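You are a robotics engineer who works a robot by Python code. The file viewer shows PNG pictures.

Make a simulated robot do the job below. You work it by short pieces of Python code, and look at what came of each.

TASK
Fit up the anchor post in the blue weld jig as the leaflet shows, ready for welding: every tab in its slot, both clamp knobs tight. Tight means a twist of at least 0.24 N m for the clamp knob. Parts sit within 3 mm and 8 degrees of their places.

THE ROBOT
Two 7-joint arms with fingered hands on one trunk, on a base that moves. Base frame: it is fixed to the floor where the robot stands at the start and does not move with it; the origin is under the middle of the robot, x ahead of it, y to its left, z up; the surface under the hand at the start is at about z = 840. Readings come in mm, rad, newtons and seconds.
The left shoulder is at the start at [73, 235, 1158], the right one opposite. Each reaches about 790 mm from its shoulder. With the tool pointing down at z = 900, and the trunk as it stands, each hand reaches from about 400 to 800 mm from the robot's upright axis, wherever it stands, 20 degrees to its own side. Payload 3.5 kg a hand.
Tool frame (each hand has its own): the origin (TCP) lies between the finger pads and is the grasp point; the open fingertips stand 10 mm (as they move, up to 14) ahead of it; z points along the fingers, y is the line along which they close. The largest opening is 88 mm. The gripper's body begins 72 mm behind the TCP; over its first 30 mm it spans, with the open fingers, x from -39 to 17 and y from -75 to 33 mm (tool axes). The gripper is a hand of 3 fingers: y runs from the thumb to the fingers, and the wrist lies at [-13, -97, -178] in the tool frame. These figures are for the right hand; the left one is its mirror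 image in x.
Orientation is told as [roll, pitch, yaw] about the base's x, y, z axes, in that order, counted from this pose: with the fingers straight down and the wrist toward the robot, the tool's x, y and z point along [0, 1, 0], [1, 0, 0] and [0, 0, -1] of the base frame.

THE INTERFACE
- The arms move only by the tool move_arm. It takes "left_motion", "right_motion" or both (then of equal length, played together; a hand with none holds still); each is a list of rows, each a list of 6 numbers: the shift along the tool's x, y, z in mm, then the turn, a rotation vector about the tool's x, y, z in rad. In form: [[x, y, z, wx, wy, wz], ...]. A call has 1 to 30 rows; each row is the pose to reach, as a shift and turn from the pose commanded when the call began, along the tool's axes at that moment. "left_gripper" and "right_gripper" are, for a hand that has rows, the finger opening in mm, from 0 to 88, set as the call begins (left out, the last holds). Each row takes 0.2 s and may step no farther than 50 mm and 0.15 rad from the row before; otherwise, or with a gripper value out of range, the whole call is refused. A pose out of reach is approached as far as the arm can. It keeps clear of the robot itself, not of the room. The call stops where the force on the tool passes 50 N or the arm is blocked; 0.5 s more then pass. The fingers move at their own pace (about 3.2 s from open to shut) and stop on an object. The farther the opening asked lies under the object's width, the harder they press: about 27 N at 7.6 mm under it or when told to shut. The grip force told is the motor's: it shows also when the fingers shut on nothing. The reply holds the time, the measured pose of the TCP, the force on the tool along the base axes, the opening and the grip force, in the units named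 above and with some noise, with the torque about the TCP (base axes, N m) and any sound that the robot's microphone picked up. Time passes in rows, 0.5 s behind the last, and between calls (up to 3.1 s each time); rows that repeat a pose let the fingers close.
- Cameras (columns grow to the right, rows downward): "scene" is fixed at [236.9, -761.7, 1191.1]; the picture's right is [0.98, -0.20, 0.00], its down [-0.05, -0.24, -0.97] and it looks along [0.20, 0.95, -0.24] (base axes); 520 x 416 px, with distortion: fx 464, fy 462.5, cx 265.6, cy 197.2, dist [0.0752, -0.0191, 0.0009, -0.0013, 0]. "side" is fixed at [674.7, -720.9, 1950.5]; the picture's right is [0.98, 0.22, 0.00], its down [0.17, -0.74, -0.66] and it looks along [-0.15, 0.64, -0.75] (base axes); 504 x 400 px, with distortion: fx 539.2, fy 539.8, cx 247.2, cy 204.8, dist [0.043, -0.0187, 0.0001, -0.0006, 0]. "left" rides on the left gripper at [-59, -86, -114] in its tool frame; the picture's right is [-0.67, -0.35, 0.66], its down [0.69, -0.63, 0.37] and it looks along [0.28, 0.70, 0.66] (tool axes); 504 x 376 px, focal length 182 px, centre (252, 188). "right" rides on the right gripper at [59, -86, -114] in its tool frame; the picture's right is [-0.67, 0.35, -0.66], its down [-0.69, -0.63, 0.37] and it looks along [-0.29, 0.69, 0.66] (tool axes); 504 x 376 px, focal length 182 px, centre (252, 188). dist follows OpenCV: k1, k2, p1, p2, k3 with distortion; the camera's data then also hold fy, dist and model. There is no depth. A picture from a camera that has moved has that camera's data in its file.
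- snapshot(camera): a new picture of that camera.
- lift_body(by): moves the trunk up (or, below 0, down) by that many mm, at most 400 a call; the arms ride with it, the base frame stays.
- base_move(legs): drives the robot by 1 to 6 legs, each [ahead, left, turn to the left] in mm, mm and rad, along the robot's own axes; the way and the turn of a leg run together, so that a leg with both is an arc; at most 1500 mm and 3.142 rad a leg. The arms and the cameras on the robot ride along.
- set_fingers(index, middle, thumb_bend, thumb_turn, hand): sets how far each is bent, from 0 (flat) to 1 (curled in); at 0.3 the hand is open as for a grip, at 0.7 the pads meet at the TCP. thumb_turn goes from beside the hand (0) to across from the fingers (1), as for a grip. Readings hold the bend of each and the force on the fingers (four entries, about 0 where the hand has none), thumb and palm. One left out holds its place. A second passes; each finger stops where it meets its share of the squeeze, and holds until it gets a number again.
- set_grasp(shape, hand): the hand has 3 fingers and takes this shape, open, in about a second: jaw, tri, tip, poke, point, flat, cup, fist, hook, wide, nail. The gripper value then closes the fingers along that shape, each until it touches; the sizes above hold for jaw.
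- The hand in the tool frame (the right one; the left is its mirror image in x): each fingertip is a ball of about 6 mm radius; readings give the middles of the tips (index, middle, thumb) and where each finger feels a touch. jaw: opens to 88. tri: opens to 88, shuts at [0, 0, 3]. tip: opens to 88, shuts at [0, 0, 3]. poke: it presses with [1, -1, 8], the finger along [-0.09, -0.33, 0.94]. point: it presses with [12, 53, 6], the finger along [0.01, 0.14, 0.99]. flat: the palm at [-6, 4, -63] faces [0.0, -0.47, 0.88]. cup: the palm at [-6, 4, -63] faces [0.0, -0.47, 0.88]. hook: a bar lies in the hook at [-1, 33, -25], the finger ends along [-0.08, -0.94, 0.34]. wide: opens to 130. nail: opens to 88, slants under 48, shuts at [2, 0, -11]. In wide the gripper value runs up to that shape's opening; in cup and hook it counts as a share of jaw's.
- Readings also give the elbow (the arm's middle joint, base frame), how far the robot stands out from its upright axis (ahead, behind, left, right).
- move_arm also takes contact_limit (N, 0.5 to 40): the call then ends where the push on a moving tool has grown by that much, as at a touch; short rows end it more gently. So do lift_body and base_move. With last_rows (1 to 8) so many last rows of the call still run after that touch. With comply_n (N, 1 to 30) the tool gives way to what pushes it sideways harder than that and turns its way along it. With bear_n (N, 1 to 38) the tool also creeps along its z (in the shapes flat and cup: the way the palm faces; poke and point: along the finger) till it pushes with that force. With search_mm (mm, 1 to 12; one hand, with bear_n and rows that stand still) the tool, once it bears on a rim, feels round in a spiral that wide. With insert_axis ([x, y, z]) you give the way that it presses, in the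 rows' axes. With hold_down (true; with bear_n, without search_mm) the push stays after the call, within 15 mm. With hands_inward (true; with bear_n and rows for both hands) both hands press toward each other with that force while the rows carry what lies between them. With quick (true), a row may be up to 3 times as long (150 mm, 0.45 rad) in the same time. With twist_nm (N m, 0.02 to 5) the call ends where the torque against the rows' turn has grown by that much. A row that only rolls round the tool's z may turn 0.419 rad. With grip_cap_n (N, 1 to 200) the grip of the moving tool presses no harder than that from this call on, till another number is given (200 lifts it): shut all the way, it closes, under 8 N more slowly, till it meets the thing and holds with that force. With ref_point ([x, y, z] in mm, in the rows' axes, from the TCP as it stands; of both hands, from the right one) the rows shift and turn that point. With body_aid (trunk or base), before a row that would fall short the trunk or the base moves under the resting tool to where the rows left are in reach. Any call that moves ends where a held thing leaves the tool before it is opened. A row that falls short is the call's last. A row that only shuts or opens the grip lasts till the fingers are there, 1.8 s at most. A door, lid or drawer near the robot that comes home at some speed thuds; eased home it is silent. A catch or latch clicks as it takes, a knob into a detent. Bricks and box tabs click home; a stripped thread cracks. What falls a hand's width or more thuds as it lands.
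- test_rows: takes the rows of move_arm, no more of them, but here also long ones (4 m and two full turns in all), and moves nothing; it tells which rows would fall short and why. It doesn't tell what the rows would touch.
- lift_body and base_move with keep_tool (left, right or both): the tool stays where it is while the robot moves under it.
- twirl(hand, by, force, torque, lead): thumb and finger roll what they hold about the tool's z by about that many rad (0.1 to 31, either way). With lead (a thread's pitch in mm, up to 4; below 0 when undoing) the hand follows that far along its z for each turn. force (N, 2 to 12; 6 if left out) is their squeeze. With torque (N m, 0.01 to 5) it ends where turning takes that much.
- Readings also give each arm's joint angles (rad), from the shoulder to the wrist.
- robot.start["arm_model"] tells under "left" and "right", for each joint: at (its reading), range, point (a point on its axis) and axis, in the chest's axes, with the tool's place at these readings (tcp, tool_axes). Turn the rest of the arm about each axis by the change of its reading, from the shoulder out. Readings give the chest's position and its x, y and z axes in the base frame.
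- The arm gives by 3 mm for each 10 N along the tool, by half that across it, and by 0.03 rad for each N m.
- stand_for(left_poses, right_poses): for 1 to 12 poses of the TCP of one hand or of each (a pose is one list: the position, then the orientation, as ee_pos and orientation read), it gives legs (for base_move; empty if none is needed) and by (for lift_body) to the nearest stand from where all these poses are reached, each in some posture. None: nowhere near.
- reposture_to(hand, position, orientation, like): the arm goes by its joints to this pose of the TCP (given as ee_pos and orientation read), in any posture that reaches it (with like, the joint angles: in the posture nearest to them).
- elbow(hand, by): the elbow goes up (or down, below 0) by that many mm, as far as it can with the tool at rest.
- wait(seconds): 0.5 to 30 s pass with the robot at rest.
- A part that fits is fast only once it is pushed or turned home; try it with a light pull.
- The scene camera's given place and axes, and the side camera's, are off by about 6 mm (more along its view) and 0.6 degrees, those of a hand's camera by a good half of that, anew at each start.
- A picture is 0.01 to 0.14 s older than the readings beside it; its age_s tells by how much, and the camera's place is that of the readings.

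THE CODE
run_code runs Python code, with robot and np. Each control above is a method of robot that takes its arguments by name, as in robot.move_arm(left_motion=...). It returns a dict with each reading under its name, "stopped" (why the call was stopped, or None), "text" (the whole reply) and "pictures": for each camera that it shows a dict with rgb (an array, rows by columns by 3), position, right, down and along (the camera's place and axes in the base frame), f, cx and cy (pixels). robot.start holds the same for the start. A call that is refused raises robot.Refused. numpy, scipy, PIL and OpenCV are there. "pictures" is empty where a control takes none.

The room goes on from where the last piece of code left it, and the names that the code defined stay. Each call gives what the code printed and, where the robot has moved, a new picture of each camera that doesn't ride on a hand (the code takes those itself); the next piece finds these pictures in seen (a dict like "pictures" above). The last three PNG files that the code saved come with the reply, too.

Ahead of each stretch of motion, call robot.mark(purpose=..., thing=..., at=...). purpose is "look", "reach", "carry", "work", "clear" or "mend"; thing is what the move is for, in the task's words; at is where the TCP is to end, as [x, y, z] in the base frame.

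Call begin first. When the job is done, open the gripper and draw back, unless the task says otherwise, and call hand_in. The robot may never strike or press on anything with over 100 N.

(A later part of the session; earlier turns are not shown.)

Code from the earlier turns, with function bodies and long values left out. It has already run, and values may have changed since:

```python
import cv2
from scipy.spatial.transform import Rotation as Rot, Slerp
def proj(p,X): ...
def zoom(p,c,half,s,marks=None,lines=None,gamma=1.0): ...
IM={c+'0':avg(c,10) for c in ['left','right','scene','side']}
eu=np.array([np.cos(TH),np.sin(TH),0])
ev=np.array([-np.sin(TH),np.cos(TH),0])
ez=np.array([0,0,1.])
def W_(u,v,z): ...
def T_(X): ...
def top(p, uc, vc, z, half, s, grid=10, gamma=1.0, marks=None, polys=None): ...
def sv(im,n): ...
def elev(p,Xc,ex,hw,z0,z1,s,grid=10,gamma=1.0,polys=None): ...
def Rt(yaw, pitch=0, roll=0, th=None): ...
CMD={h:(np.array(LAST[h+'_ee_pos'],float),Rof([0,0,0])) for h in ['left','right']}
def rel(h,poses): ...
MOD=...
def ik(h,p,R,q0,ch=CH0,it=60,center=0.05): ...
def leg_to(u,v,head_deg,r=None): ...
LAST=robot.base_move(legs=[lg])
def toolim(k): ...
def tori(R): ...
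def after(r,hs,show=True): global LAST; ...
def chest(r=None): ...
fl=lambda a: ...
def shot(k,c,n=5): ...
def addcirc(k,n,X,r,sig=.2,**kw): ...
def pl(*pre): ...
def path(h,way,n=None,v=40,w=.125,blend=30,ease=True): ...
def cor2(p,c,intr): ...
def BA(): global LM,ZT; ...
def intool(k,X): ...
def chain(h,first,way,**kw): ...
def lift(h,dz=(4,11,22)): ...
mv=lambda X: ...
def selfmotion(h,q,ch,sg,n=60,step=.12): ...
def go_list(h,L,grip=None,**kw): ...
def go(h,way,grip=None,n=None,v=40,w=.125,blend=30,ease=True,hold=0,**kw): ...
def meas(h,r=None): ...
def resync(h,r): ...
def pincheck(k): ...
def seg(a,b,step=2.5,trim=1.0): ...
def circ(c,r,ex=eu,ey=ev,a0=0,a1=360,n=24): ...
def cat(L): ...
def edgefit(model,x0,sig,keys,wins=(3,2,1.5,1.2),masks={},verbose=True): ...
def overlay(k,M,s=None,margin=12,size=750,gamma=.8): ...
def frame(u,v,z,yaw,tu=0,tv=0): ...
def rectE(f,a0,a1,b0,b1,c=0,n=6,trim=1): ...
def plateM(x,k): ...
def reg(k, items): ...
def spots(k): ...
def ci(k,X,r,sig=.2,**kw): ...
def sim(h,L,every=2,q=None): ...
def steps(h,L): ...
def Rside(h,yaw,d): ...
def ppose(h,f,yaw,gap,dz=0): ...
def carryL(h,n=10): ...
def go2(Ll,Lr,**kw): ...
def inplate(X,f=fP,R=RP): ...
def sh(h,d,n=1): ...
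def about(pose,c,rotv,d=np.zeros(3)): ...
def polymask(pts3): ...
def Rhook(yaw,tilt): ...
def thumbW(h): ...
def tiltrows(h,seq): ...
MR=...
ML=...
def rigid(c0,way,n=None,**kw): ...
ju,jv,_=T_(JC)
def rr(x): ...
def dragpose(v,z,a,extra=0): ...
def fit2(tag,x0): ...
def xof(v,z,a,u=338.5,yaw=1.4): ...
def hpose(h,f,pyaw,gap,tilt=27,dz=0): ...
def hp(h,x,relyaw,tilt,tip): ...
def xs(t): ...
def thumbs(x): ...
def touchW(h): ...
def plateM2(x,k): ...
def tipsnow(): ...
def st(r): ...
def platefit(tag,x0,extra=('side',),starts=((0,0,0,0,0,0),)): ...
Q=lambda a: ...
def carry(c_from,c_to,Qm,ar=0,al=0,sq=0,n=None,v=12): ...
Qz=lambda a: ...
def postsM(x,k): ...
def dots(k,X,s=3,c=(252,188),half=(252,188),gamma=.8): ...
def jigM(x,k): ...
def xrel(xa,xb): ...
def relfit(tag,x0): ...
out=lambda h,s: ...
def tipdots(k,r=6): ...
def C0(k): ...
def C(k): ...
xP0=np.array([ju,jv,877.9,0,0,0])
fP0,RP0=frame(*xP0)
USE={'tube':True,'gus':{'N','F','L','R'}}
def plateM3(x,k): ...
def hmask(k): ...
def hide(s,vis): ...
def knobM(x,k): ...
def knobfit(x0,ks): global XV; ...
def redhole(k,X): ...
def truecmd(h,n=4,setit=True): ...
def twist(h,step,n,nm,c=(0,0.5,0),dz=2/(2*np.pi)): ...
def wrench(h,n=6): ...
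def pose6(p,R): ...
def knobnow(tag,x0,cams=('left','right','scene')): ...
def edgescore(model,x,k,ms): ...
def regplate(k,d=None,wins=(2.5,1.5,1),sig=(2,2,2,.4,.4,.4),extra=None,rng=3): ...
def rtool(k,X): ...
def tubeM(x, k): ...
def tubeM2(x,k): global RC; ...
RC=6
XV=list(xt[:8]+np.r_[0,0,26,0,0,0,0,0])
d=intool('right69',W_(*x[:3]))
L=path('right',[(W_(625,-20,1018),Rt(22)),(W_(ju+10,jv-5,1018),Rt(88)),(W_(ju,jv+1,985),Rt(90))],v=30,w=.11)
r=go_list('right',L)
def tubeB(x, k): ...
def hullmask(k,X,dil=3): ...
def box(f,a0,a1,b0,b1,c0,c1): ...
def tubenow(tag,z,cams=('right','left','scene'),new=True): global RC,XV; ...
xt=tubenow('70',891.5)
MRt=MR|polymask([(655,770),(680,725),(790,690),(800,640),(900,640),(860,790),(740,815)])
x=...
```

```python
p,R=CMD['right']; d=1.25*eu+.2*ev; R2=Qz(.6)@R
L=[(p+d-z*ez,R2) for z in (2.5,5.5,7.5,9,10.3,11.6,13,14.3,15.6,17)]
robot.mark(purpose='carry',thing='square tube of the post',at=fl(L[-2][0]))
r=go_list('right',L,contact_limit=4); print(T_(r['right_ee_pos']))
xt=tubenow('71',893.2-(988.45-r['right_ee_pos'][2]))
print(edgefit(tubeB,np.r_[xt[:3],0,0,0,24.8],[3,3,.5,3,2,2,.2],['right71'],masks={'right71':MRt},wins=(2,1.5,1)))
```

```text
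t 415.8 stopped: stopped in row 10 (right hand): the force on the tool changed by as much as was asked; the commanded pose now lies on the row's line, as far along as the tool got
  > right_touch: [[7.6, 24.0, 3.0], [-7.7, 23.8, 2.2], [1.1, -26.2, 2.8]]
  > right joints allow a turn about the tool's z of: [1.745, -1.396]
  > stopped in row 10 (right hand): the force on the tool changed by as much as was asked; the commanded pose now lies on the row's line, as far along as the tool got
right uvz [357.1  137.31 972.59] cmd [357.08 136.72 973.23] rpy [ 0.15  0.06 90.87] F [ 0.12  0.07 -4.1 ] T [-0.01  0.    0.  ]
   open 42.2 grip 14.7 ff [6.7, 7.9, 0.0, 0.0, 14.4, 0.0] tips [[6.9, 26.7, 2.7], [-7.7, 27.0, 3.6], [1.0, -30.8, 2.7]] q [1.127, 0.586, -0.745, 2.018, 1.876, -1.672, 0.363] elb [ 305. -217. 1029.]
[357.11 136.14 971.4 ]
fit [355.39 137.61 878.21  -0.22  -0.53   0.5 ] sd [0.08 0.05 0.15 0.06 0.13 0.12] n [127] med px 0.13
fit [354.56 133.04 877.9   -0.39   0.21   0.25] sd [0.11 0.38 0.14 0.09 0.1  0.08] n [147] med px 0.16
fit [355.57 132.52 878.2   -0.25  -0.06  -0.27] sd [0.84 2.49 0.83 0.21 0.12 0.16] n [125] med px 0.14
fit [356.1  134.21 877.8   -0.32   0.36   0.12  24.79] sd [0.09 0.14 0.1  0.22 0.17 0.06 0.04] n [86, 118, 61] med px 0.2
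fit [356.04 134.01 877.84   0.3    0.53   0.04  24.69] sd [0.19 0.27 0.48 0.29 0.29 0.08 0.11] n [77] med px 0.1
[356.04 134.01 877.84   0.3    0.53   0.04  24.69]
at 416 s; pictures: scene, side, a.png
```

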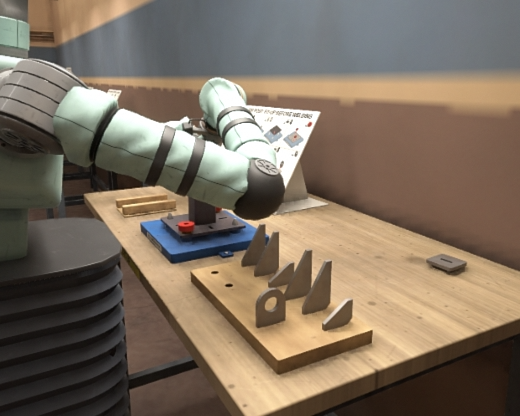

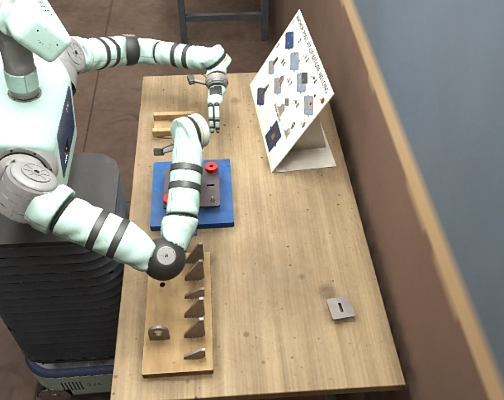

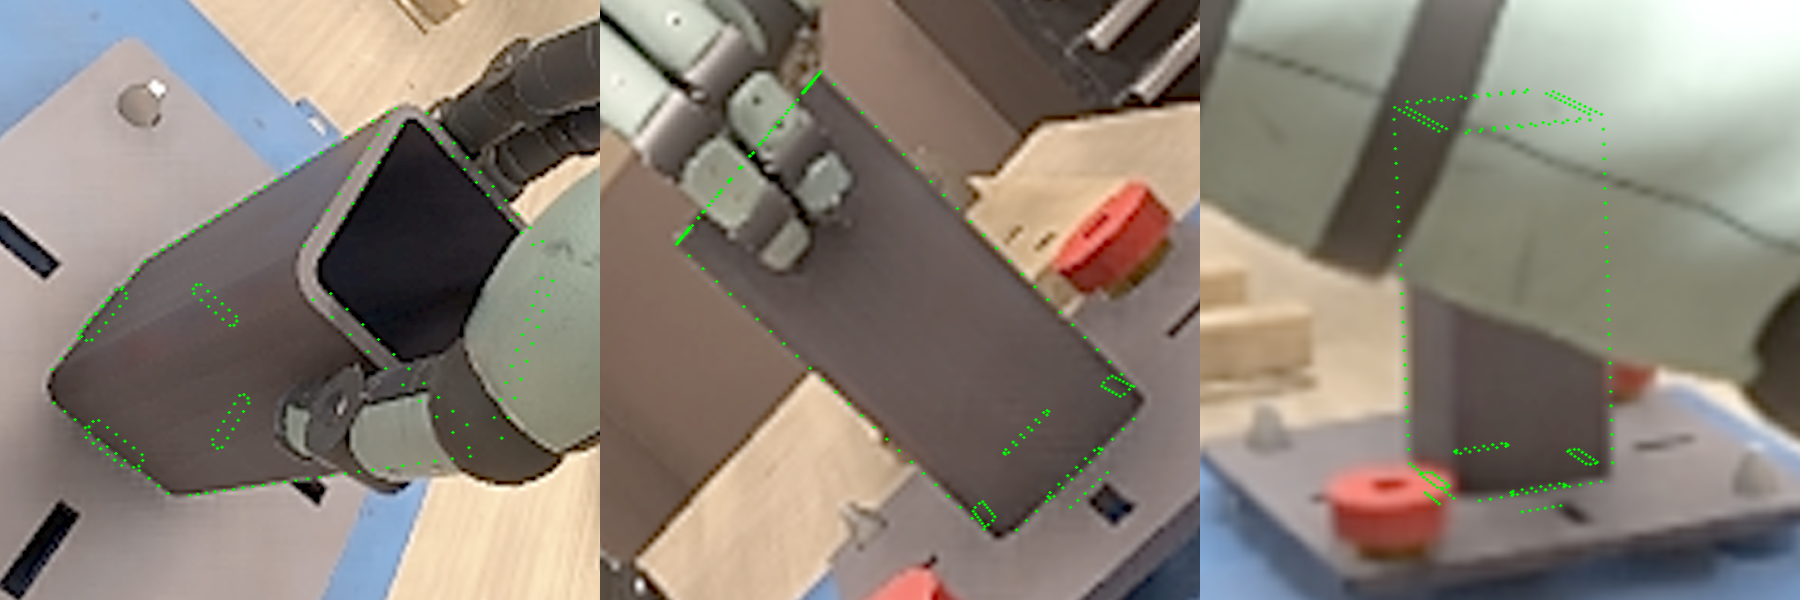

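```python
GV={'g1':-105.7,'g2':-155.4,'g3':-255.2,'g4':-304.7}
def gframe(name):
    # origin: bottom of the back edge; a: toward the toe
    if name in GV: return W_(385,GV[name],860),-eu
    a={'N':-eu,'F':eu,'L':ev,'R':-ev}[name]; return fP0(0,0)+25*a,a
def gpose(o,a,s,tau=18,pa=19,pz=38):
    # s=+1: like yaw +90 at the rack
    t=np.radians(tau); z=-(np.cos(t)*ez+np.sin(t)*a); y=s*np.cross(a,ez); R=np.stack([np.cross(y,z),y,z],1)
    return o+pa*a+pz*ez-3*z,R
print(tori(gpose(*gframe('g1'),1)[1]),tori(gpose(*gframe('g1'),-1)[1]))
print(MOD['right']['rng'])
def scan(h,p,R,ch=None,n=60):
    ch=ch or chest(); rng=np.random.default_rng(1); lo,hi=MOD[h]['rng'].T; S=[]
    for i in range(n):
        q0=rng.uniform(lo,hi); q0[:4]=[rng.uniform(0,2),rng.uniform(0,1.4),rng.uniform(-1.5,.3),1.8]
        q,e,mg,el=ik(h,p,R,q0,ch,it=30,center=0)
        if e<2e-3 and q[1]<1.55: S.append((np.sign(q[5]),el[2],q,mg,el))
    S.sort(key=lambda s:s[:2]); last=None
    for s in S:
        if last is None or s[0]!=last[0] or s[1]-last[1]>45: print('    ',s[2],'mg %.2f'%s[3],T_(s[4]).round()); last=s
for nm,s in (('g4',-1),('g3',-1),('F',-1),('R',-1),('R',1),('F',1),('L',1),('N',1),('g1',1),('g2',1)):
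    p,R=gpose(*gframe(nm),s); print(nm,s,T_(p),tori(R)); scan('right',p,R)
```

```text
[-18.   0.  90.] [ 18.   0. -90.]
[[-1.15  2.97]
 [-0.4   2.57]
 [-2.57  2.57]
 [ 0.03  2.51]
 [-2.86  2.86]
 [-2.86  2.86]
 [-3.    3.  ]]
g4 -1 [ 365.07 -304.7   900.85] [ 18.   0. -90.]
     [ 0.31  0.16  0.36  2.3   0.59 -2.62  2.17] mg 0.21 [ 107. -171.  855.]
     [ 0.19  0.99 -0.07  2.29  1.64 -2.86 -2.91] mg 0.00 [  78. -370.  978.]
     [ 0.28  1.32 -0.31  2.3   1.55 -2.44 -2.93] mg 0.07 [  91. -407. 1065.]
     [ 0.29  1.35 -0.33  2.3   2.86  2.4  -1.61] mg 0.00 [  93. -409. 1073.]
g3 -1 [ 365.07 -255.2   900.85] [ 18.   0. -90.]
     [ 0.33  0.02  0.24  2.35  0.43 -2.66  2.18] mg 0.17 [ 110. -127.  851.]
     [ 0.47  1.23 -0.49  2.35  1.9  -2.86 -2.46] mg 0.00 [ 130. -390. 1046.]
     [ 0.64  1.38 -0.73  2.36  1.74 -2.53 -2.59] mg 0.15 [ 143. -399. 1095.]
     [ 0.95  1.49 -1.11  2.38  1.65 -2.28 -2.63] mg 0.14 [ 160. -397. 1147.]
     [ 1.38  1.53 -1.62  2.38  1.57 -2.06 -2.64] mg 0.13 [ 178. -386. 1194.]
     [ 1.87  1.45 -2.2   2.37  1.48 -1.8  -2.62] mg 0.14 [ 202. -360. 1247.]
     [ 0.62  1.37 -0.71  2.36  2.84  2.55 -1.49] mg 0.02 [ 142. -398. 1092.]
     [ 1.7   1.5  -2.    2.38 -2.85  1.9  -0.71] mg 0.01 [ 192. -372. 1227.]
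F -1 [400.72 134.37 918.75] [18.  0. 90.]
     [ 0.87 -0.1  -0.06  1.55  2.16 -2.86  0.68] mg 0.00 [241. -51. 932.]
     [ 1.05  0.42 -0.65  1.56  2.08 -1.84  0.19] mg 0.78 [ 295. -174.  994.]
     [ 1.22  0.6  -0.96  1.57  2.19 -1.49  0.02] mg 0.68 [ 316. -204. 1052.]
     [ 1.47  0.71 -1.33  1.58  2.38 -1.15 -0.2 ] mg 0.48 [ 331. -212. 1125.]
     [ 1.84  0.7  -1.86  1.58  2.86 -0.83 -0.65] mg 0.00 [ 336. -180. 1217.]
     [ 2.07  0.58 -2.21  1.57 -2.86 -0.76 -1.09] mg 0.00 [ 329. -133. 1269.]
     [ 0.87 -0.1  -0.06  1.55  2.71  2.86  1.23] mg 0.00 [241. -51. 932.]
     [ 1.03  0.4  -0.62  1.56 -2.27  1.88  2.14] mg 0.59 [ 293. -170.  988.]
     [ 1.2   0.58 -0.93  1.57 -1.86  1.52  2.29] mg 0.71 [ 314. -202. 1046.]
     [ 1.64  0.73 -1.57  1.58 -1.12  0.99  2.25] mg 0.76 [ 335. -204. 1167.]
     [ 1.96  0.66 -2.03  1.57 -0.43  0.77  1.88] mg 0.53 [ 334. -160. 1244.]
     [ 2.24  0.4  -2.51  1.56  0.4   0.87  1.24] mg 0.05 [ 315.  -75. 1300.]
R -1 [355.79  89.45 918.75] [18.  0.  0.]
     [ 0.35 -0.12 -0.44  2.36  0.78 -2.41  1.48] mg 0.15 [108. -65. 856.]
     [ 0.66  0.4  -0.69  2.38  1.14 -2.32  2.09] mg 0.13 [ 206. -198.  907.]
     [ 0.98  0.7  -0.99  2.4   1.18 -2.04  2.35] mg 0.12 [ 270. -253. 1004.]
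     [ 1.16  0.8  -1.17  2.4   1.16 -1.89  2.45] mg 0.11 [ 292. -261. 1056.]
     [ 2.11  0.72 -2.11  2.4   0.89 -1.2   3.  ] mg 0.00 [ 316. -169. 1290.]
     [ 2.35  0.54 -2.34  2.39  0.72 -1.01 -3.  ] mg 0.00 [ 294. -102. 1341.]
     [ 0.35 -0.11 -0.44  2.36  2.1   2.41  2.8 ] mg 0.15 [109. -68. 856.]
     [ 0.7   0.46 -0.73  2.39  2.63  2.28 -2.66] mg 0.13 [ 219. -211.  921.]
R 1 [355.79  89.45 918.75] [-18.   0. 180.]
     [ 1.09  0.47 -0.74  1.62  2.72 -2.43 -0.97] mg 0.14 [ 302. -184. 1009.]
     [ 1.23  0.6  -0.97  1.63  2.67 -2.1  -1.25] mg 0.20 [ 317. -204. 1055.]
     [ 1.41  0.69 -1.23  1.64  2.7  -1.83 -1.48] mg 0.16 [ 328. -212. 1108.]
     [ 2.16  0.54 -2.29  1.63 -2.86 -1.26 -2.43] mg 0.00 [ 322. -115. 1290.]
     [ 1.01  0.35 -0.58  1.62 -2.74  2.82  0.  ] mg 0.04 [ 288. -160.  979.]
     [ 1.15  0.53 -0.84  1.63 -2.11  2.28  0.38] mg 0.58 [ 309. -194. 1028.]
     [ 1.36  0.67 -1.15  1.64 -1.69  1.91  0.5 ] mg 0.88 [ 325. -211. 1092.]
     [ 1.66  0.73 -1.57  1.64 -1.24  1.57  0.46] mg 0.87 [ 335. -203. 1173.]
     [ 2.04  0.63 -2.1   1.63 -0.66  1.3   0.18] mg 0.46 [ 330. -148. 1264.]
F 1 [400.72 134.37 918.75] [-18.   0. -90.]
     [ 1.74  0.15 -1.51  1.09 -2.7   2.86 -1.68] mg 0.00 [ 336.  -29. 1150.]
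     [ 1.93  0.14 -1.81  1.09 -2.    2.37 -1.34] mg 0.49 [ 328.  -10. 1196.]
     [ 2.33 -0.15 -2.57  1.08 -0.89  1.84 -1.43] mg 0.00 [ 264.   77. 1255.]
L 1 [355.79 179.3  918.75] [-18.   0.   0.]
     [ 1.54  0.18 -1.33  1.82  2.03 -2.79  2.92] mg 0.07 [ 335.  -55. 1095.]
     [ 1.85  0.22 -1.58  1.83  1.88 -2.19  2.68] mg 0.33 [ 338.  -37. 1186.]
     [ 2.76 -0.15 -2.26  1.8   2.11 -0.83  2.2 ] mg 0.21 [ 174.  105. 1340.]
     [ 1.51  0.17 -1.32  1.82  2.62  2.86 -2.77] mg 0.00 [ 334.  -55. 1088.]
     [ 1.82  0.22 -1.56  1.83 -2.86  2.24 -2.05] mg 0.00 [ 339.  -40. 1177.]
     [ 2.    0.21 -1.7   1.83 -2.56  1.96 -1.81] mg 0.30 [ 328.  -22. 1226.]
     [ 2.21  0.16 -1.87  1.82 -2.26  1.65 -1.61] mg 0.56 [ 302.    5. 1275.]
N 1 [310.86 134.37 918.75] [-18.   0.  90.]
     [ 0.37 -0.21 -0.42  2.31  1.41 -2.62  0.18] mg 0.19 [110. -37. 863.]
     [ 0.82  0.49 -0.8   2.34  1.36 -1.8   0.4 ] mg 0.17 [ 247. -209.  946.]
     [ 0.97  0.62 -0.94  2.35  1.32 -1.6   0.46] mg 0.17 [ 274. -232.  992.]
     [ 1.14  0.72 -1.1   2.35  1.26 -1.4   0.53] mg 0.16 [ 296. -244. 1042.]
     [ 1.31  0.79 -1.27  2.36  1.2  -1.23  0.6 ] mg 0.16 [ 311. -247. 1090.]
     [ 1.68  0.83 -1.63  2.36  1.01 -0.91  0.81] mg 0.15 [ 326. -227. 1187.]
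     [ 2.06  0.74 -2.01  2.35  0.64 -0.64  1.24] mg 0.16 [ 320. -175. 1278.]
     [ 2.37  0.53 -2.31  2.34  0.04 -0.55  2.01] mg 0.17 [ 291.  -97. 1345.]
     [ 0.49  0.01 -0.51  2.32  2.75  2.39  1.59] mg 0.11 [151. -97. 866.]
     [ 1.05  0.67 -1.01  2.35 -2.72  1.5   2.76] mg 0.14 [ 285. -239. 1015.]
     [ 1.25  0.77 -1.2   2.35 -2.64  1.29  2.99] mg 0.01 [ 306. -247. 1073.]
     [ 1.51  0.83 -1.47  2.36 -2.6   1.05 -3.  ] mg 0.00 [ 321. -240. 1144.]
     [ 2.06  0.74 -2.01  2.35 -2.83  0.64 -2.23] mg 0.03 [ 320. -174. 1279.]
     [ 2.38  0.51 -2.32  2.34  2.86  0.55 -1.36] mg 0.00 [ 288.  -91. 1348.]
g1 1 [ 365.07 -105.7   900.85] [-18.   0.  90.]
     [ 0.37  0.22  0.31  2.23  2.31 -2.86  0.1 ] mg 0.00 [ 127. -187.  864.]
     [ 0.29  0.68  0.06  2.23  1.93 -1.97 -0.35] mg 0.29 [ 106. -306.  916.]
     [ 0.31  1.07 -0.17  2.23  1.86 -1.44 -0.5 ] mg 0.29 [ 106. -377. 1000.]
     [ 0.53  1.43 -0.57  2.24  1.86 -0.95 -0.64] mg 0.27 [ 123. -407. 1105.]
     [ 2.04  1.51 -2.4   2.25  2.28 -0.22 -1.3 ] mg 0.17 [ 182. -364. 1266.]
     [0.37 0.22 0.31 2.23 2.85 2.86 0.65] mg 0.00 [ 127. -187.  864.]
     [ 0.29  0.65  0.08  2.23 -2.55  2.02  1.47] mg 0.29 [ 106. -299.  910.]
     [ 0.35  1.2  -0.27  2.23 -1.99  1.27  1.89] mg 0.28 [ 110. -392. 1035.]
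     [ 2.01  1.52 -2.37  2.25 -1.03  0.23  1.78] mg 0.20 [ 180. -366. 1263.]
g2 1 [ 365.07 -155.4   900.85] [-18.   0.  90.]
     [ 0.35  0.32  0.42  2.16  2.42 -2.86  0.03] mg 0.00 [ 121. -220.  872.]
     [ 0.2   0.92  0.09  2.15  2.01 -1.72 -0.57] mg 0.36 [  80. -360.  964.]
     [ 0.19  1.15 -0.04  2.15  2.   -1.42 -0.68] mg 0.36 [  78. -393. 1019.]
     [ 0.23  1.36 -0.2   2.16  2.02 -1.15 -0.79] mg 0.36 [  83. -411. 1075.]
     [ 0.22  0.74  0.18  2.16 -2.41  1.98  1.37] mg 0.36 [  86. -325.  927.]
     [ 0.19  1.08 -0.    2.15 -2.02  1.51  1.61] mg 0.36 [  77. -384. 1001.]
     [ 0.21  1.3  -0.15  2.15 -1.8   1.22  1.71] mg 0.36 [  81. -408. 1060.]
at 416 s; pictures: none, as the robot has not moved
```

```python
up=lambda P,dz,da=np.zeros(3):(P[0]+dz*ez+da,P[1])
def turnpath(A,B,ang):
    # orientation from A to B turning by ang (deg) about the vertical
    return lambda t:Qz(ang*t)@A[1]
ROT={('N',1):0,('L',1):-90,('R',1):90,('R',-1):90,('F',-1):180}
def keyposes(g,slot,s,tau=15):
    A=gpose(*gframe(g),s,tau); o,a=gframe(slot); B=gpose(o,a,s,tau); ang=ROT[(slot,s)]
    zc=1045 if slot=='L' else 965
    mid=(A[0]+B[0])/2; mid[2]=zc
    return [up(A,60),A,up(A,60),(mid,Qz(ang/2)@A[1]),up(B,zc-B[0][2]),B,up(B,max(60,zc-B[0][2]))]
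def yawof(R): return np.degrees(np.arctan2(R[:,1]@ev,R[:,1]@eu))
def dense(K,v=45,w=.2):
    out=[]
    for a,b in zip(K[:-1],K[1:]):
        n=int(np.ceil(max(np.linalg.norm(a[0]-b[0])/v,Rot.from_matrix(a[1].T@b[1]).magnitude()/w,1))); sl=Slerp([0,1],Rot.from_matrix([a[1],b[1]]))
        out+=[(a[0]+(b[0]-a[0])*t,sl(t).as_matrix()) for t in np.arange(1,n+1)/n]
    return out
def simseq(seq,du,dv,dz=0,tau=15,verbose=False,cen=.02):
    ch=(chest()[0]+du*eu+dv*ev+dz*ez,chest()[1]); q=np.array(LAST['right_joint angles']); cur=(CMD['right'][0]+du*eu+dv*ev+(dz+50)*ez,CMD['right'][1]); res=[]
    for g,slot,s in seq:
        K=keyposes(g,slot,s,tau); mid=((cur[0]+K[0][0])/2,Rt((yawof(cur[1])+yawof(K[0][1]))/2)); m=9;j2=0;ez_=2000;emax=0
        for p,R in dense([cur,mid]+K):
            q,e,mg,el=ik('right',p,R,q,ch,it=10,center=cen); m=min(m,mg);j2=max(j2,q[1]);emax=max(e,emax)
            if T_(el)[0]>130: ez_=min(ez_,el[2])
            if verbose and any(np.allclose(p,k[0]) for k in K[1:]): print(g,slot,T_(p).round(),q,T_(el).round())
        res.append('%s%s %.2f/%.2f/%d%s'%(g,slot,m,j2,ez_,'!' if emax>.01 else ' ')); cur=K[-1]
    return res
seq=[('g1','L',1),('g2','N',1),('g3','F',-1),('g4','R',-1)]
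for du in (0,-70,-140):
    for dv in (0,100,200,300): print(du,dv,simseq(seq,du,dv))
```

```text
0 0 ['g1L 0.04/1.17/1030 ', 'g2N 0.08/1.78/1086 ', 'g3F 0.00/1.62/1138!', 'g4R 0.00/1.76/1139!']
0 100 ['g1L 0.00/1.43/1055!', 'g2N 0.01/1.93/1117 ', 'g3F 0.00/1.95/1064!', 'g4R 0.00/1.98/1038!']
0 200 ['g1L 0.00/2.57/1060!', 'g2N 0.00/2.46/1271!', 'g3F 0.00/2.57/1258!', 'g4R 0.00/2.57/1275!']
0 300 ['g1L 0.00/2.57/1062!', 'g2N 0.03/2.12/2000 ', 'g3F 0.15/1.59/1045 ', 'g4R 0.17/1.60/1088 ']
-70 0 ['g1L 0.30/1.04/1034 ', 'g2N 0.35/1.45/1058 ', 'g3F 0.00/1.47/1104!', 'g4R 0.00/1.58/1152!']
-70 100 ['g1L 0.24/1.24/1054 ', 'g2N 0.27/1.58/1060 ', 'g3F 0.00/1.67/1061!', 'g4R 0.15/1.71/1063 ']
-70 200 ['g1L 0.20/1.45/1060 ', 'g2N 0.17/1.66/1169 ', 'g3F 0.24/1.95/1045 ', 'g4R 0.23/1.78/1078 ']
-70 300 ['g1L 0.19/1.66/1062 ', 'g2N 0.16/1.75/2000 ', 'g3F 0.15/1.66/1051 ', 'g4R 0.27/1.83/1085 ']
-140 0 ['g1L 0.53/0.92/1055 ', 'g2N 0.63/1.14/1030 ', 'g3F 0.00/1.34/1070!', 'g4R 0.00/1.40/1119!']
-140 100 ['g1L 0.52/1.08/1059 ', 'g2N 0.45/1.25/1063 ', 'g3F 0.12/1.40/1071 ', 'g4R 0.32/1.43/1079 ']
-140 200 ['g1L 0.46/1.24/1061 ', 'g2N 0.35/1.33/1156 ', 'g3F 0.36/1.48/1065 ', 'g4R 0.47/1.42/1075 ']
-140 300 ['g1L 0.34/1.35/1063 ', 'g2N 0.00/1.41/1260!', 'g3F 0.00/1.77/1131!', 'g4R 0.00/1.75/1152!']
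at 416 s; pictures: none, as the robot has not moved
```

```python
for du,dv in ((-160,130),(-160,170),(-190,130),(-190,170),(-220,150)): print(du,dv,simseq(seq,du,dv),simseq(seq,du,dv,cen=0))
simseq(seq,-170,150,verbose=True)
ch=(chest()[0]-170*eu+150*ev,chest()[1]); print(ik('left',*CMD['left'],LAST['left_joint angles'],ch,it=30,center=0))
```

```text
-160 130 ['g1L 0.52/1.08/1062 ', 'g2N 0.45/1.20/1140 ', 'g3F 0.30/1.36/1076 ', 'g4R 0.50/1.34/1077 '] ['g1L 0.52/1.05/1060 ', 'g2N 0.55/1.03/1099 ', 'g3F 0.35/1.16/1057 ', 'g4R 0.53/1.24/1065 ']
-160 170 ['g1L 0.51/1.14/1065 ', 'g2N 0.41/1.23/1154 ', 'g3F 0.45/1.39/1074 ', 'g4R 0.54/1.34/1076 '] ['g1L 0.51/1.11/1064 ', 'g2N 0.51/1.07/1121 ', 'g3F 0.50/1.21/1060 ', 'g4R 0.56/1.25/1068 ']
-190 130 ['g1L 0.53/1.01/1090 ', 'g2N 0.51/1.09/1147 ', 'g3F 0.34/1.24/1087!', 'g4R 0.21/0.39/1029 '] ['g1L 0.53/0.99/1072 ', 'g2N 0.59/0.98/1119 ', 'g3F 0.33/1.11/1079!', 'g4R 0.13/0.34/1034 ']
-190 170 ['g1L 0.52/1.07/1085 ', 'g2N 0.49/1.13/2000 ', 'g3F 0.28/1.27/1088!', 'g4R 0.15/0.47/1038 '] ['g1L 0.52/1.04/1090 ', 'g2N 0.58/1.02/2000 ', 'g3F 0.28/1.15/1082!', 'g4R 0.14/0.45/1042 ']
-220 150 ['g1L 0.53/0.97/2000 ', 'g2N 0.36/1.01/2000 ', 'g3F 0.11/1.12/2000!', 'g4R 0.00/1.80/2000!'] ['g1L 0.54/0.96/2000 ', 'g2N 0.36/0.95/2000 ', 'g3F 0.11/1.06/2000!', 'g4R 0.00/1.32/2000!']
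g1 L [ 365. -106.  961.] [ 0.88  1.02 -0.21  1.2   2.29 -1.94 -0.86] [  55. -191. 1058.]
g1 L [ 365. -106.  901.] [ 0.79  0.94 -0.19  1.16  2.18 -1.87 -0.99] [  49. -182. 1028.]
g1 L [ 365. -106.  961.] [ 0.88  1.02 -0.21  1.2   2.29 -1.95 -0.86] [  55. -191. 1058.]
g1 L [ 361.   37. 1045.] [ 1.08  1.08 -0.49  1.83  1.7  -1.64  0.44] [  77. -186. 1101.]
g1 L [ 356.  179. 1045.] [ 1.59  0.72 -1.06  1.72  1.69 -2.21  1.89] [ 165.  -53. 1168.]
g1 L [356. 179. 919.] [ 1.37  0.66 -1.18  1.71  1.34 -1.99  1.85] [ 158.  -56. 1095.]
g1 L [ 356.  179. 1045.] [ 1.62  0.73 -1.11  1.72  1.69 -2.17  1.89] [ 165.  -55. 1177.]
g2 N [ 365. -155.  961.] [ 0.94  1.12 -0.34  1.02  2.41 -1.94 -1.03] [  53. -202. 1086.]
g2 N [ 365. -155.  901.] [ 0.86  1.03 -0.31  0.97  2.31 -1.86 -1.16] [  51. -193. 1055.]
g2 N [ 365. -155.  961.] [ 0.93  1.1  -0.31  1.02  2.4  -1.96 -1.02] [  54. -201. 1082.]
g2 N [338. -11. 965.] [ 0.84  1.06 -0.35  1.57  2.2  -1.69 -0.67] [  45. -198. 1056.]
g2 N [311. 134. 965.] [ 0.96  0.88 -0.53  1.82  1.93 -1.56 -0.3 ] [  86. -152. 1041.]
g2 N [311. 134. 919.] [ 0.87  0.83 -0.54  1.8   1.83 -1.5  -0.39] [  73. -148. 1013.]
g2 N [311. 134. 979.] [ 0.99  0.9  -0.53  1.82  1.96 -1.57 -0.28] [  90. -154. 1050.]
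g3 F [ 365. -255.  961.] [ 0.89  1.24 -0.57  1.46  1.37 -2.05  2.59] [  29. -222. 1099.]
g3 F [ 365. -255.  901.] [ 0.82  1.18 -0.61  1.42  1.24 -1.9   2.57] [  26. -217. 1073.]
g3 F [ 365. -255.  961.] [ 0.89  1.24 -0.56  1.46  1.37 -2.05  2.59] [  29. -222. 1098.]
g3 F [383. -60. 965.] [ 0.81  1.19 -0.44  1.64  1.6  -1.3   0.94] [  23. -221. 1078.]
g3 F [401. 134. 965.] [ 1.47  0.46 -0.58  0.49  2.36 -2.16 -0.42] [ 174.    2. 1118.]
g3 F [401. 134. 919.] [ 1.44  0.4  -0.56  0.38  2.25 -2.08 -0.57] [ 173.   15. 1104.]
g3 F [401. 134. 979.] [ 1.48  0.46 -0.51  0.5   2.33 -2.22 -0.37] [ 175.    3. 1122.]
g4 R [ 365. -305.  961.] [ 0.84  1.22 -0.44  1.32  1.26 -1.93  2.38] [  23. -224. 1090.]
g4 R [ 365. -305.  901.] [ 0.77  1.16 -0.48  1.28  1.14 -1.79  2.36] [  20. -219. 1065.]
g4 R [ 365. -305.  961.] [ 0.83  1.22 -0.43  1.32  1.25 -1.94  2.37] [  23. -223. 1088.]
g4 R [ 361. -108.  965.] [ 0.74  1.21 -0.42  1.85  1.31 -1.77  2.03] [  11. -226. 1074.]
g4 R [356.  90. 965.] [ 0.92  0.94 -0.55  1.9   1.38 -1.6   1.46] [  73. -168. 1043.]
g4 R [356.  90. 919.] [ 0.84  0.9  -0.57  1.87  1.25 -1.5   1.4 ] [  61. -165. 1018.]
g4 R [356.  90. 979.] [ 0.95  0.96 -0.55  1.9   1.41 -1.62  1.48] [  76. -169. 1052.]
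(array([ 1.29,  0.42, -0.63,  0.62,  2.5 , -1.54, -1.  ]), np.float64(6.810291653582523e-16), np.float64(0.36333438026704945), array([  -7.17,  564.63, 1059.37]))
at 416 s; pictures: none, as the robot has not moved
```

```python
truecmd('right')
D=-140*eu+150*ev
K=keyposes('g3','F',-1); K=[(W_(330,0,1020),Rt(45)),(W_(340,-150,1000),Rt(-30))]+K
print(robot.test_rows(right_motion=rel('right',[(p-D,R) for p,R in K]))['text'])
robot.mark(purpose='work',thing='square tube of the post',at=fl(CMD['right'][0]-3*ez))
r=go_list('right',lift('right',(-1.5,-3)))
```

```text
right true cmd [356.71 135.82 970.33] [ 0.01 -0.01 90.6 ] rms 0.13 | mine [357.08 136.72 973.23] [ 0.13  0.04 90.82]
right hand would fall short: row 3, 4, 5, 6 (row 3: joint 5, 6 at its end (1 is at the shoulder); short by 50.0 mm and 2.374 rad; another posture of the arm reaches the last pose; with body_aid the robot looks for a place from which the rows are in reach)
right fingertips at the last pose, as now bent (base frame): [[507.0, 167.0, 978.0], [520.0, 171.0, 974.0], [529.0, 114.0, 976.0]]
t 416.4 stopped: None
  > right_touch: [[7.4, 24.3, 2.2], [-6.8, 23.2, 3.0], [0.7, -27.1, 3.0]]
  > right joints allow a turn about the tool's z of: [1.745, -1.396]
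right uvz [356.18 136.53 971.07] cmd [356.71 135.82 967.33] rpy [ 0.12  0.1  90.71] F [-1.88 -0.68  3.7 ] T [-0.03 -0.01 -0.03]
   open 42.7 grip 14.7 ff [6.2, 7.6, 0.0, 0.1, 14.4, 0.1] tips [[6.9, 26.7, 2.7], [-7.7, 27.0, 3.6], [0.4, -30.1, 3.4]] q [1.126, 0.585, -0.747, 2.014, 1.874, -1.67, 0.36] elb [ 301. -216. 1030.]
at 416 s; pictures: scene, side
```

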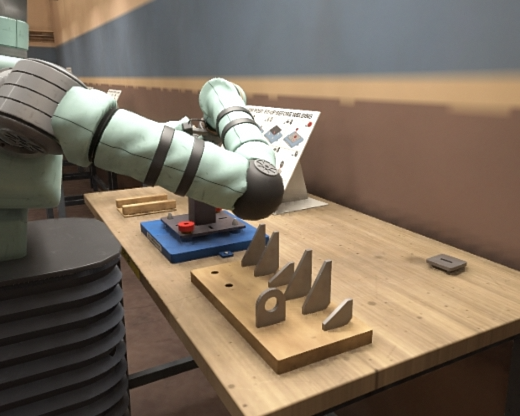

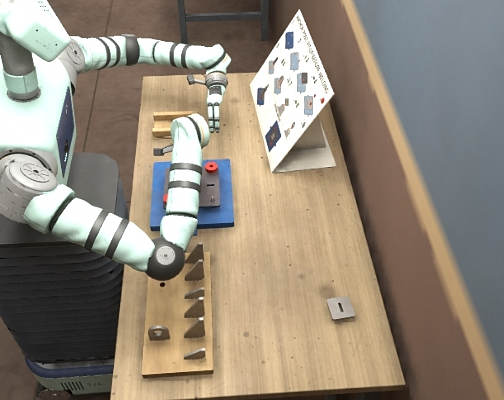

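```python
_rel0=rel
def rel(h,L):
    rows=_rel0(h,L); prev=np.zeros(3); out=[]
    for row in rows:
        w=np.array(row[3:]); a=np.linalg.norm(w)
        if a>1e-6:
            w2=w*(a-2*np.pi)/a
            if np.linalg.norm(w2-prev)<np.linalg.norm(w-prev): w=w2
        prev=w; out.append([float(v) for v in list(row[:3])+list(w)])
    return out
print(robot.test_rows(right_motion=rel('right',[(p-D,R) for p,R in K]))['text'])
```

```text
every row is in reach
right fingertips at the last pose, as now bent (base frame): [[507.0, 167.0, 978.0], [520.0, 171.0, 974.0], [530.0, 114.0, 976.0]]
at 416 s; pictures: scene, side
```

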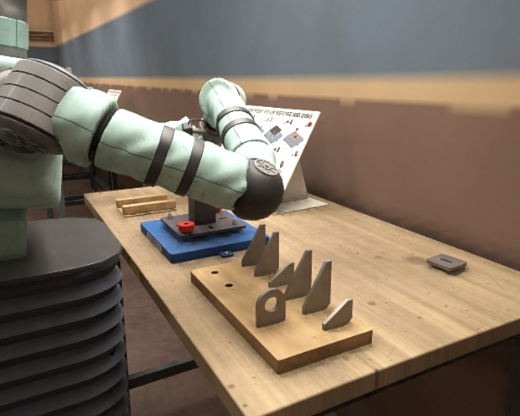

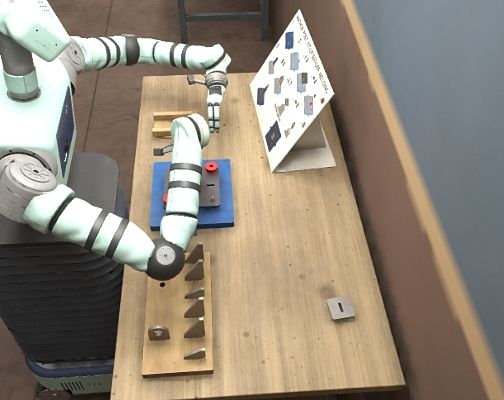

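```python
L=lift('right',(2,2.5,3,8,22,42,56))
robot.mark(purpose='clear',thing='square tube of the post',at=fl(L[-1][0]))
r=go_list('right',L,grip=66)
x,y,_=r['robot x, y, heading']; u0,v0,_=T_([x,y,0]); lg=leg_to(u0-140,v0+150,0); print(lg)
robot.mark(purpose='reach',thing='gusset',at=fl(gpose(*gframe('g1'),1,15)[0]))
r=after(robot.base_move(legs=[lg],keep_tool='both'),['left','right']); print(T_(np.r_[r['robot x, y, heading'][:2],0]))
truecmd('left'); truecmd('right'); USE['tube']=False
shot('right72','right'); shot('left72','left')
sv(np.hstack([dots(k,plateM3(xP0,'')[0],1.5) for k in ('left72','right72')]),'a.png')
```

```text
t 418.4 stopped: None
  > right joints allow a turn about the tool's z of: [2.618, -1.222]
right uvz [ 358.28  139.43 1025.23] cmd [ 356.71  135.82 1023.33] rpy [ 0.13 -0.01 90.74] F [ 0.23 -0.28 -0.6 ] T [ 0.04  0.03 -0.02]
   open 67.5 grip 0.0 ff [0.0, 0.1, 0.0, 0.1, 0.0, 0.0] tips [[7.9, 38.2, 3.7], [-7.0, 39.1, 3.4], [0.5, -39.9, 3.1]] q [1.274, 0.627, -0.726, 2.005, 2.011, -1.689, 0.436] elb [ 322. -211. 1075.]
[-139.67773284505213, 150.30035141783225, -0.0042940271609639424]
t 423.1 stopped: None
left uvz [428.97 309.82 934.29] cmd [426.2  307.78 935.68] rpy [  0.17 -29.77 -89.82] F [0.33 0.74 0.2 ] T [0.   0.   0.01]
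   open 50.4 grip 0.0 ff [0.0, 0.0, 0.1, 0.0, 0.0, 0.1] tips [[-7.8, 31.8, 4.3], [8.5, 31.1, 4.1], [-0.8, -31.6, 3.1]] q [1.138, 0.527, -0.606, 0.99, 2.41, -1.435, -0.867] elb [ 165.  585. 1029.]
right uvz [ 360.77  137.68 1024.94] cmd [ 356.71  135.82 1023.33] rpy [ 0.18 -0.12 90.88] F [ 0.42 -0.34 -0.6 ] T [ 0.03 -0.01  0.01]
   open 67.5 grip 0.0 ff [0.0, 0.0, 0.0, 0.1, 0.0, 0.1] tips [[7.9, 38.2, 3.7], [-7.0, 39.1, 3.4], [0.5, -39.9, 3.1]] q [1.21, 0.798, -0.539, 1.508, 2.306, -1.909, -0.106] elb [ 163. -117. 1082.]
[-168.73  267.62    0.  ]
left true cmd [427.5  310.94 936.01] [  0.2  -29.77 -89.9 ] rms 0.11 | mine [426.2  307.78 935.68] [  0.21 -29.76 -89.99]
right true cmd [ 360.57  139.38 1024.89] [ 0.09 -0.06 90.88] rms 0.09 | mine [ 356.71  135.82 1023.33] [ 0.01 -0.01 90.6 ]
at 423 s; pictures: scene, side, a.png
```

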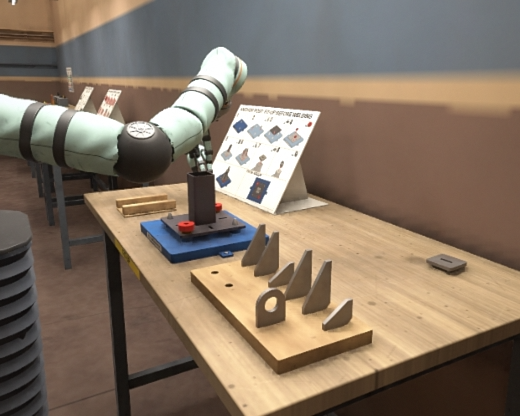

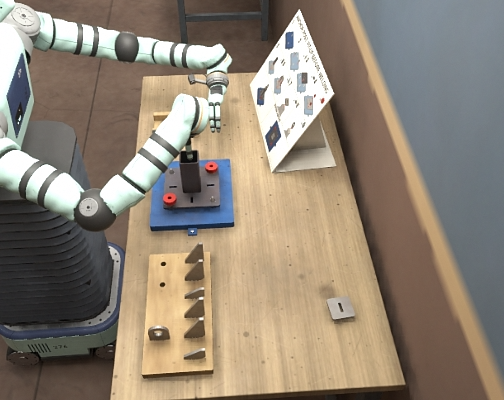

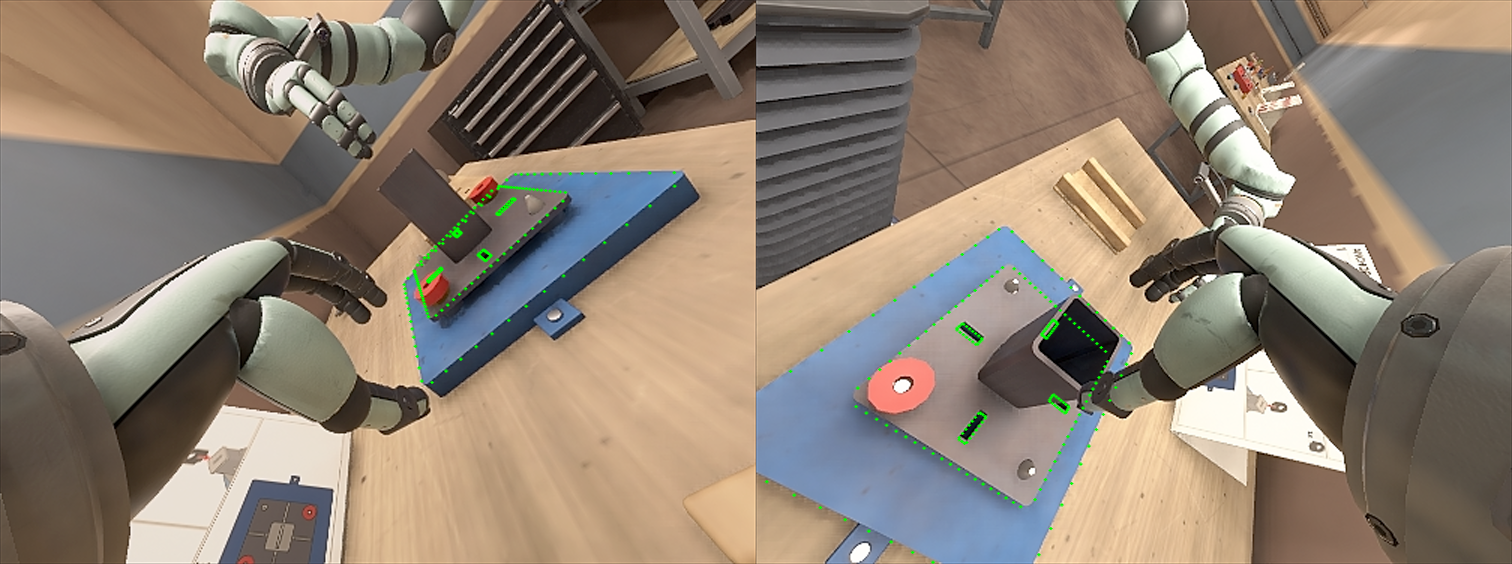

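```python
ims=[elev(C('left48'),W_(361,-102.7,0),eu,35,850,945,6),elev(C('right56'),W_(361,-108.7,0),eu,35,850,945,6),elev(C('right56'),W_(361,-158.4,0),eu,35,850,945,6),elev(C('scene66'),W_(361,-307.7,0),eu,35,850,945,6)]
sv(np.hstack(ims),'a.png')
```

```text
at 423 s; pictures: a.png
```

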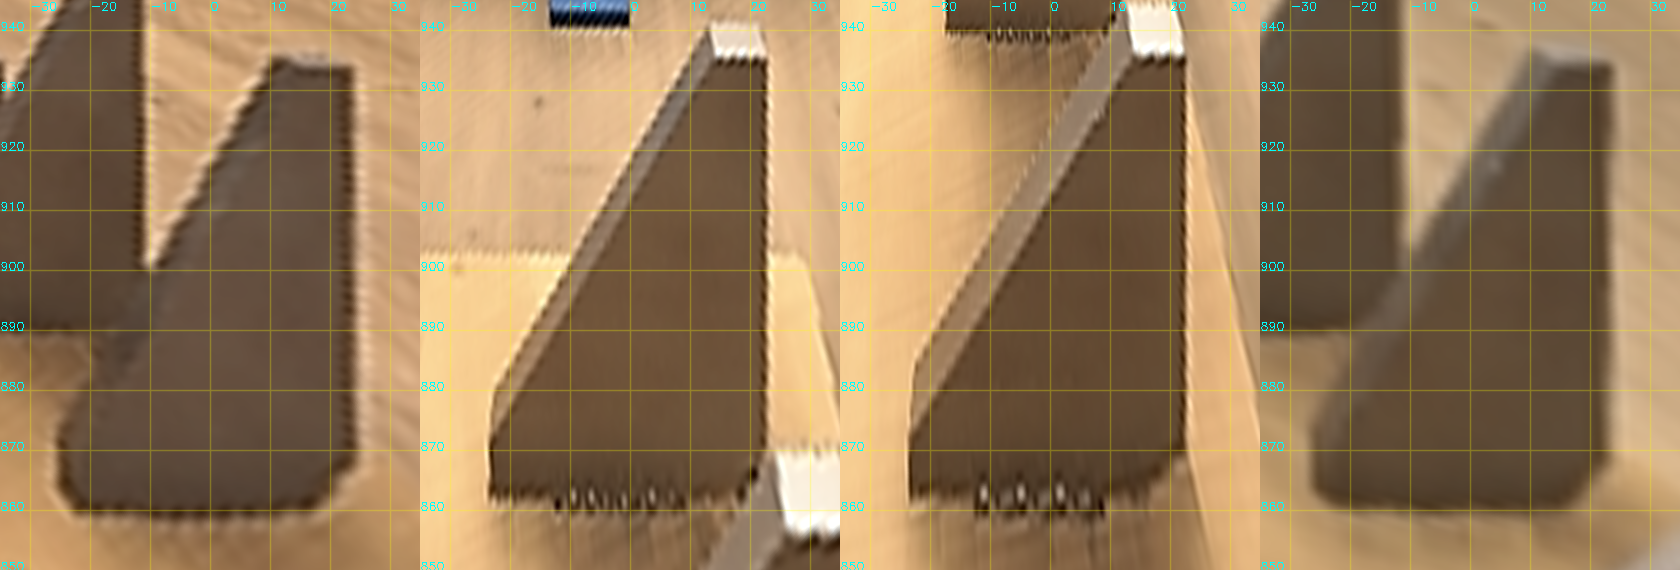

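```python
GS=np.array([46,75,10,10,8,15.7,35.7,5.5])
def gprof(g,tab=True):
    W,H,t,toe,c,t0,t1,d=g
    return [(0,c),(0,H),(t,H),(W,toe),(W,0),(t1,0),(t1,-d),(t0,-d),(t0,0),(c,0)]
GT={'tab':False}
def gusM(x,k):
    f,R=frame(*x[:6]); f0,R0=frame(*XV[:6]); c=(C(k)['position']-f0(0,0))@R0; s=3*np.sign(c[1]); L=[]
    P=gprof(x[6:] if len(x)>6 else GS); P0=np.array(gprof(GS),float)
    for i in range(10):
        if i in(5,6,7) and not GT['tab']: continue
        j=(i+1)%10; d=P0[j]-P0[i]; ln=np.linalg.norm(d); n=np.array([-d[1],d[0]]); m=max(2,int(ln/3))
        side=n@(c[[0,2]]-P0[i])>0
        if abs(c[1])>3 or side: L.append(seg(f(P[i][0],s,P[i][1]),f(P[j][0],s,P[j][1]),m,1.8))
        if side: L.append(seg(f(P[i][0],-s,P[i][1]),f(P[j][0],-s,P[j][1]),m,1.8))
    return cat(L)
def handmask(k,rad=9):
    h=IM[k]['cam']; m=(MR if h=='right' else ML).astype(np.uint8); p,R=toolim(k); c=C0(k); t=np.array(IM[k]['S'][h+'_fingertips']); sx=1 if h=='right' else -1
    for i,(a,b) in enumerate(((t[0],(2*sx,38,-35)),(t[1],(-12*sx,36,-35)),(t[2],(3*sx,-36,-38)))):
        for w in np.linspace(0,1,8):
            X=p+R@(a+(np.array(b)-a)*w); uv=proj(c,X); cv2.circle(m,tuple(int(round(v)) for v in uv),int(round((rad-(2 if i<2 else 0)+2*w)*182/((X-c['position'])@c['along']))),1,-1)
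    return m>0
def gusfit(x0,ks,sig=(2,2,1,2,1,1),wins=(4,3,2,1.2),shape=None,name='a.png',size=700):
    global XV
    XV=list(x0); ms={k:handmask(k) for k in ks if k[0]!='s'}
    x=edgefit(gusM,list(x0)+([] if shape is None else list(GS)),list(sig)+([] if shape is None else list(shape)),ks,wins=wins,masks=ms)
    if name: sv(np.hstack([overlay(k,gusM(x,k),size=min(size,1800//len(ks)),gamma=.65) for k in ks]),name)
    return x
GX={}
for g in GV: GX[g]=gusfit([384.3,GV[g],860,180,0,0],['side66','scene66'],sig=(2,2,1,1,.3,.3),wins=(2,1.2),name=None)
A=gpose(W_(384.3,GV['g1'],860),-eu,1,15); pre=up(A,52)
L=path('right',[(W_(362,30,1025),Rt(90,0,-8)),(pre[0]+35*ez+10*ev,A[1]),pre]); sim('right',L,4)
r=go_list('right',L,grip=26,grip_cap_n=8); print(T_(r['right_ee_pos']))
shot('right73','right'); xg=gusfit([384.3,GV['g1']+1.5,860,180,0,0],['right73'],sig=(2,2,.3,2,1,1))
print(intool('right73',frame(*xg)[0](19,0,38)),(A[0]+3*A[1][:,2]-pre[0])@A[1])
```

```text
fit [ 384.9  -103.68  859.31  180.25    1.64    0.22] sd [0.23 0.69 0.35 0.79 0.57 0.3 ] n [96, 67] med px 0.21
fit [ 384.5  -154.46  859.    180.39    0.24    0.41] sd [0.19 0.37 0.43 0.53 0.4  0.27] n [96, 82] med px 0.14
fit [ 384.02 -254.74  859.83  180.46    0.7     0.63] sd [0.21 0.35 0.29 0.46 0.35 0.28] n [93, 70] med px 0.13
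fit [ 384.01 -304.29  859.53  180.41    0.85    0.48] sd [0.2  0.3  0.32 0.41 0.33 0.27] n [89, 81] med px 0.14
0 [ 1.19  0.82 -0.52  1.52  2.31 -1.91 -0.13] 0.000 [ 161. -123. 1082.]
4 [ 0.92  1.04 -0.27  1.54  2.34 -1.94 -0.46] 0.000 [  95. -195. 1068.]
8 [ 0.71  1.05 -0.1   1.4   2.29 -1.94 -0.79] 0.000 [  58. -210. 1038.]
t 426.0 stopped: None
  > right joints allow a turn about the tool's z of: [4.538, -3.142]
right uvz [ 365.57 -108.79  954.37] cmd [ 364.52 -105.7   952.9 ] rpy [-15.04   0.01  90.09] F [ 0.05 -0.54  0.  ] T [-0.01 -0.01  0.02]
   open 24.7 grip 0.0 ff [0.0, 0.0, 0.0, 0.0, 0.1, 0.0] tips [[6.4, 18.9, 2.5], [-6.7, 17.8, 3.4], [0.2, -19.5, 4.0]] q [0.717, 1.063, -0.113, 1.4, 2.306, -1.929, -0.796] elb [  54. -213. 1044.]
[ 364.2  -106.43  952.8 ]
fit [ 385.47 -104.    857.07  179.15    0.24    0.15] sd [0.5  0.41 1.21 0.5  0.51 0.84] n [70] med px 0.11
[14.41  4.93 57.47] [13.46 -0.   53.23]
at 426 s; pictures: scene, side, a.png
```

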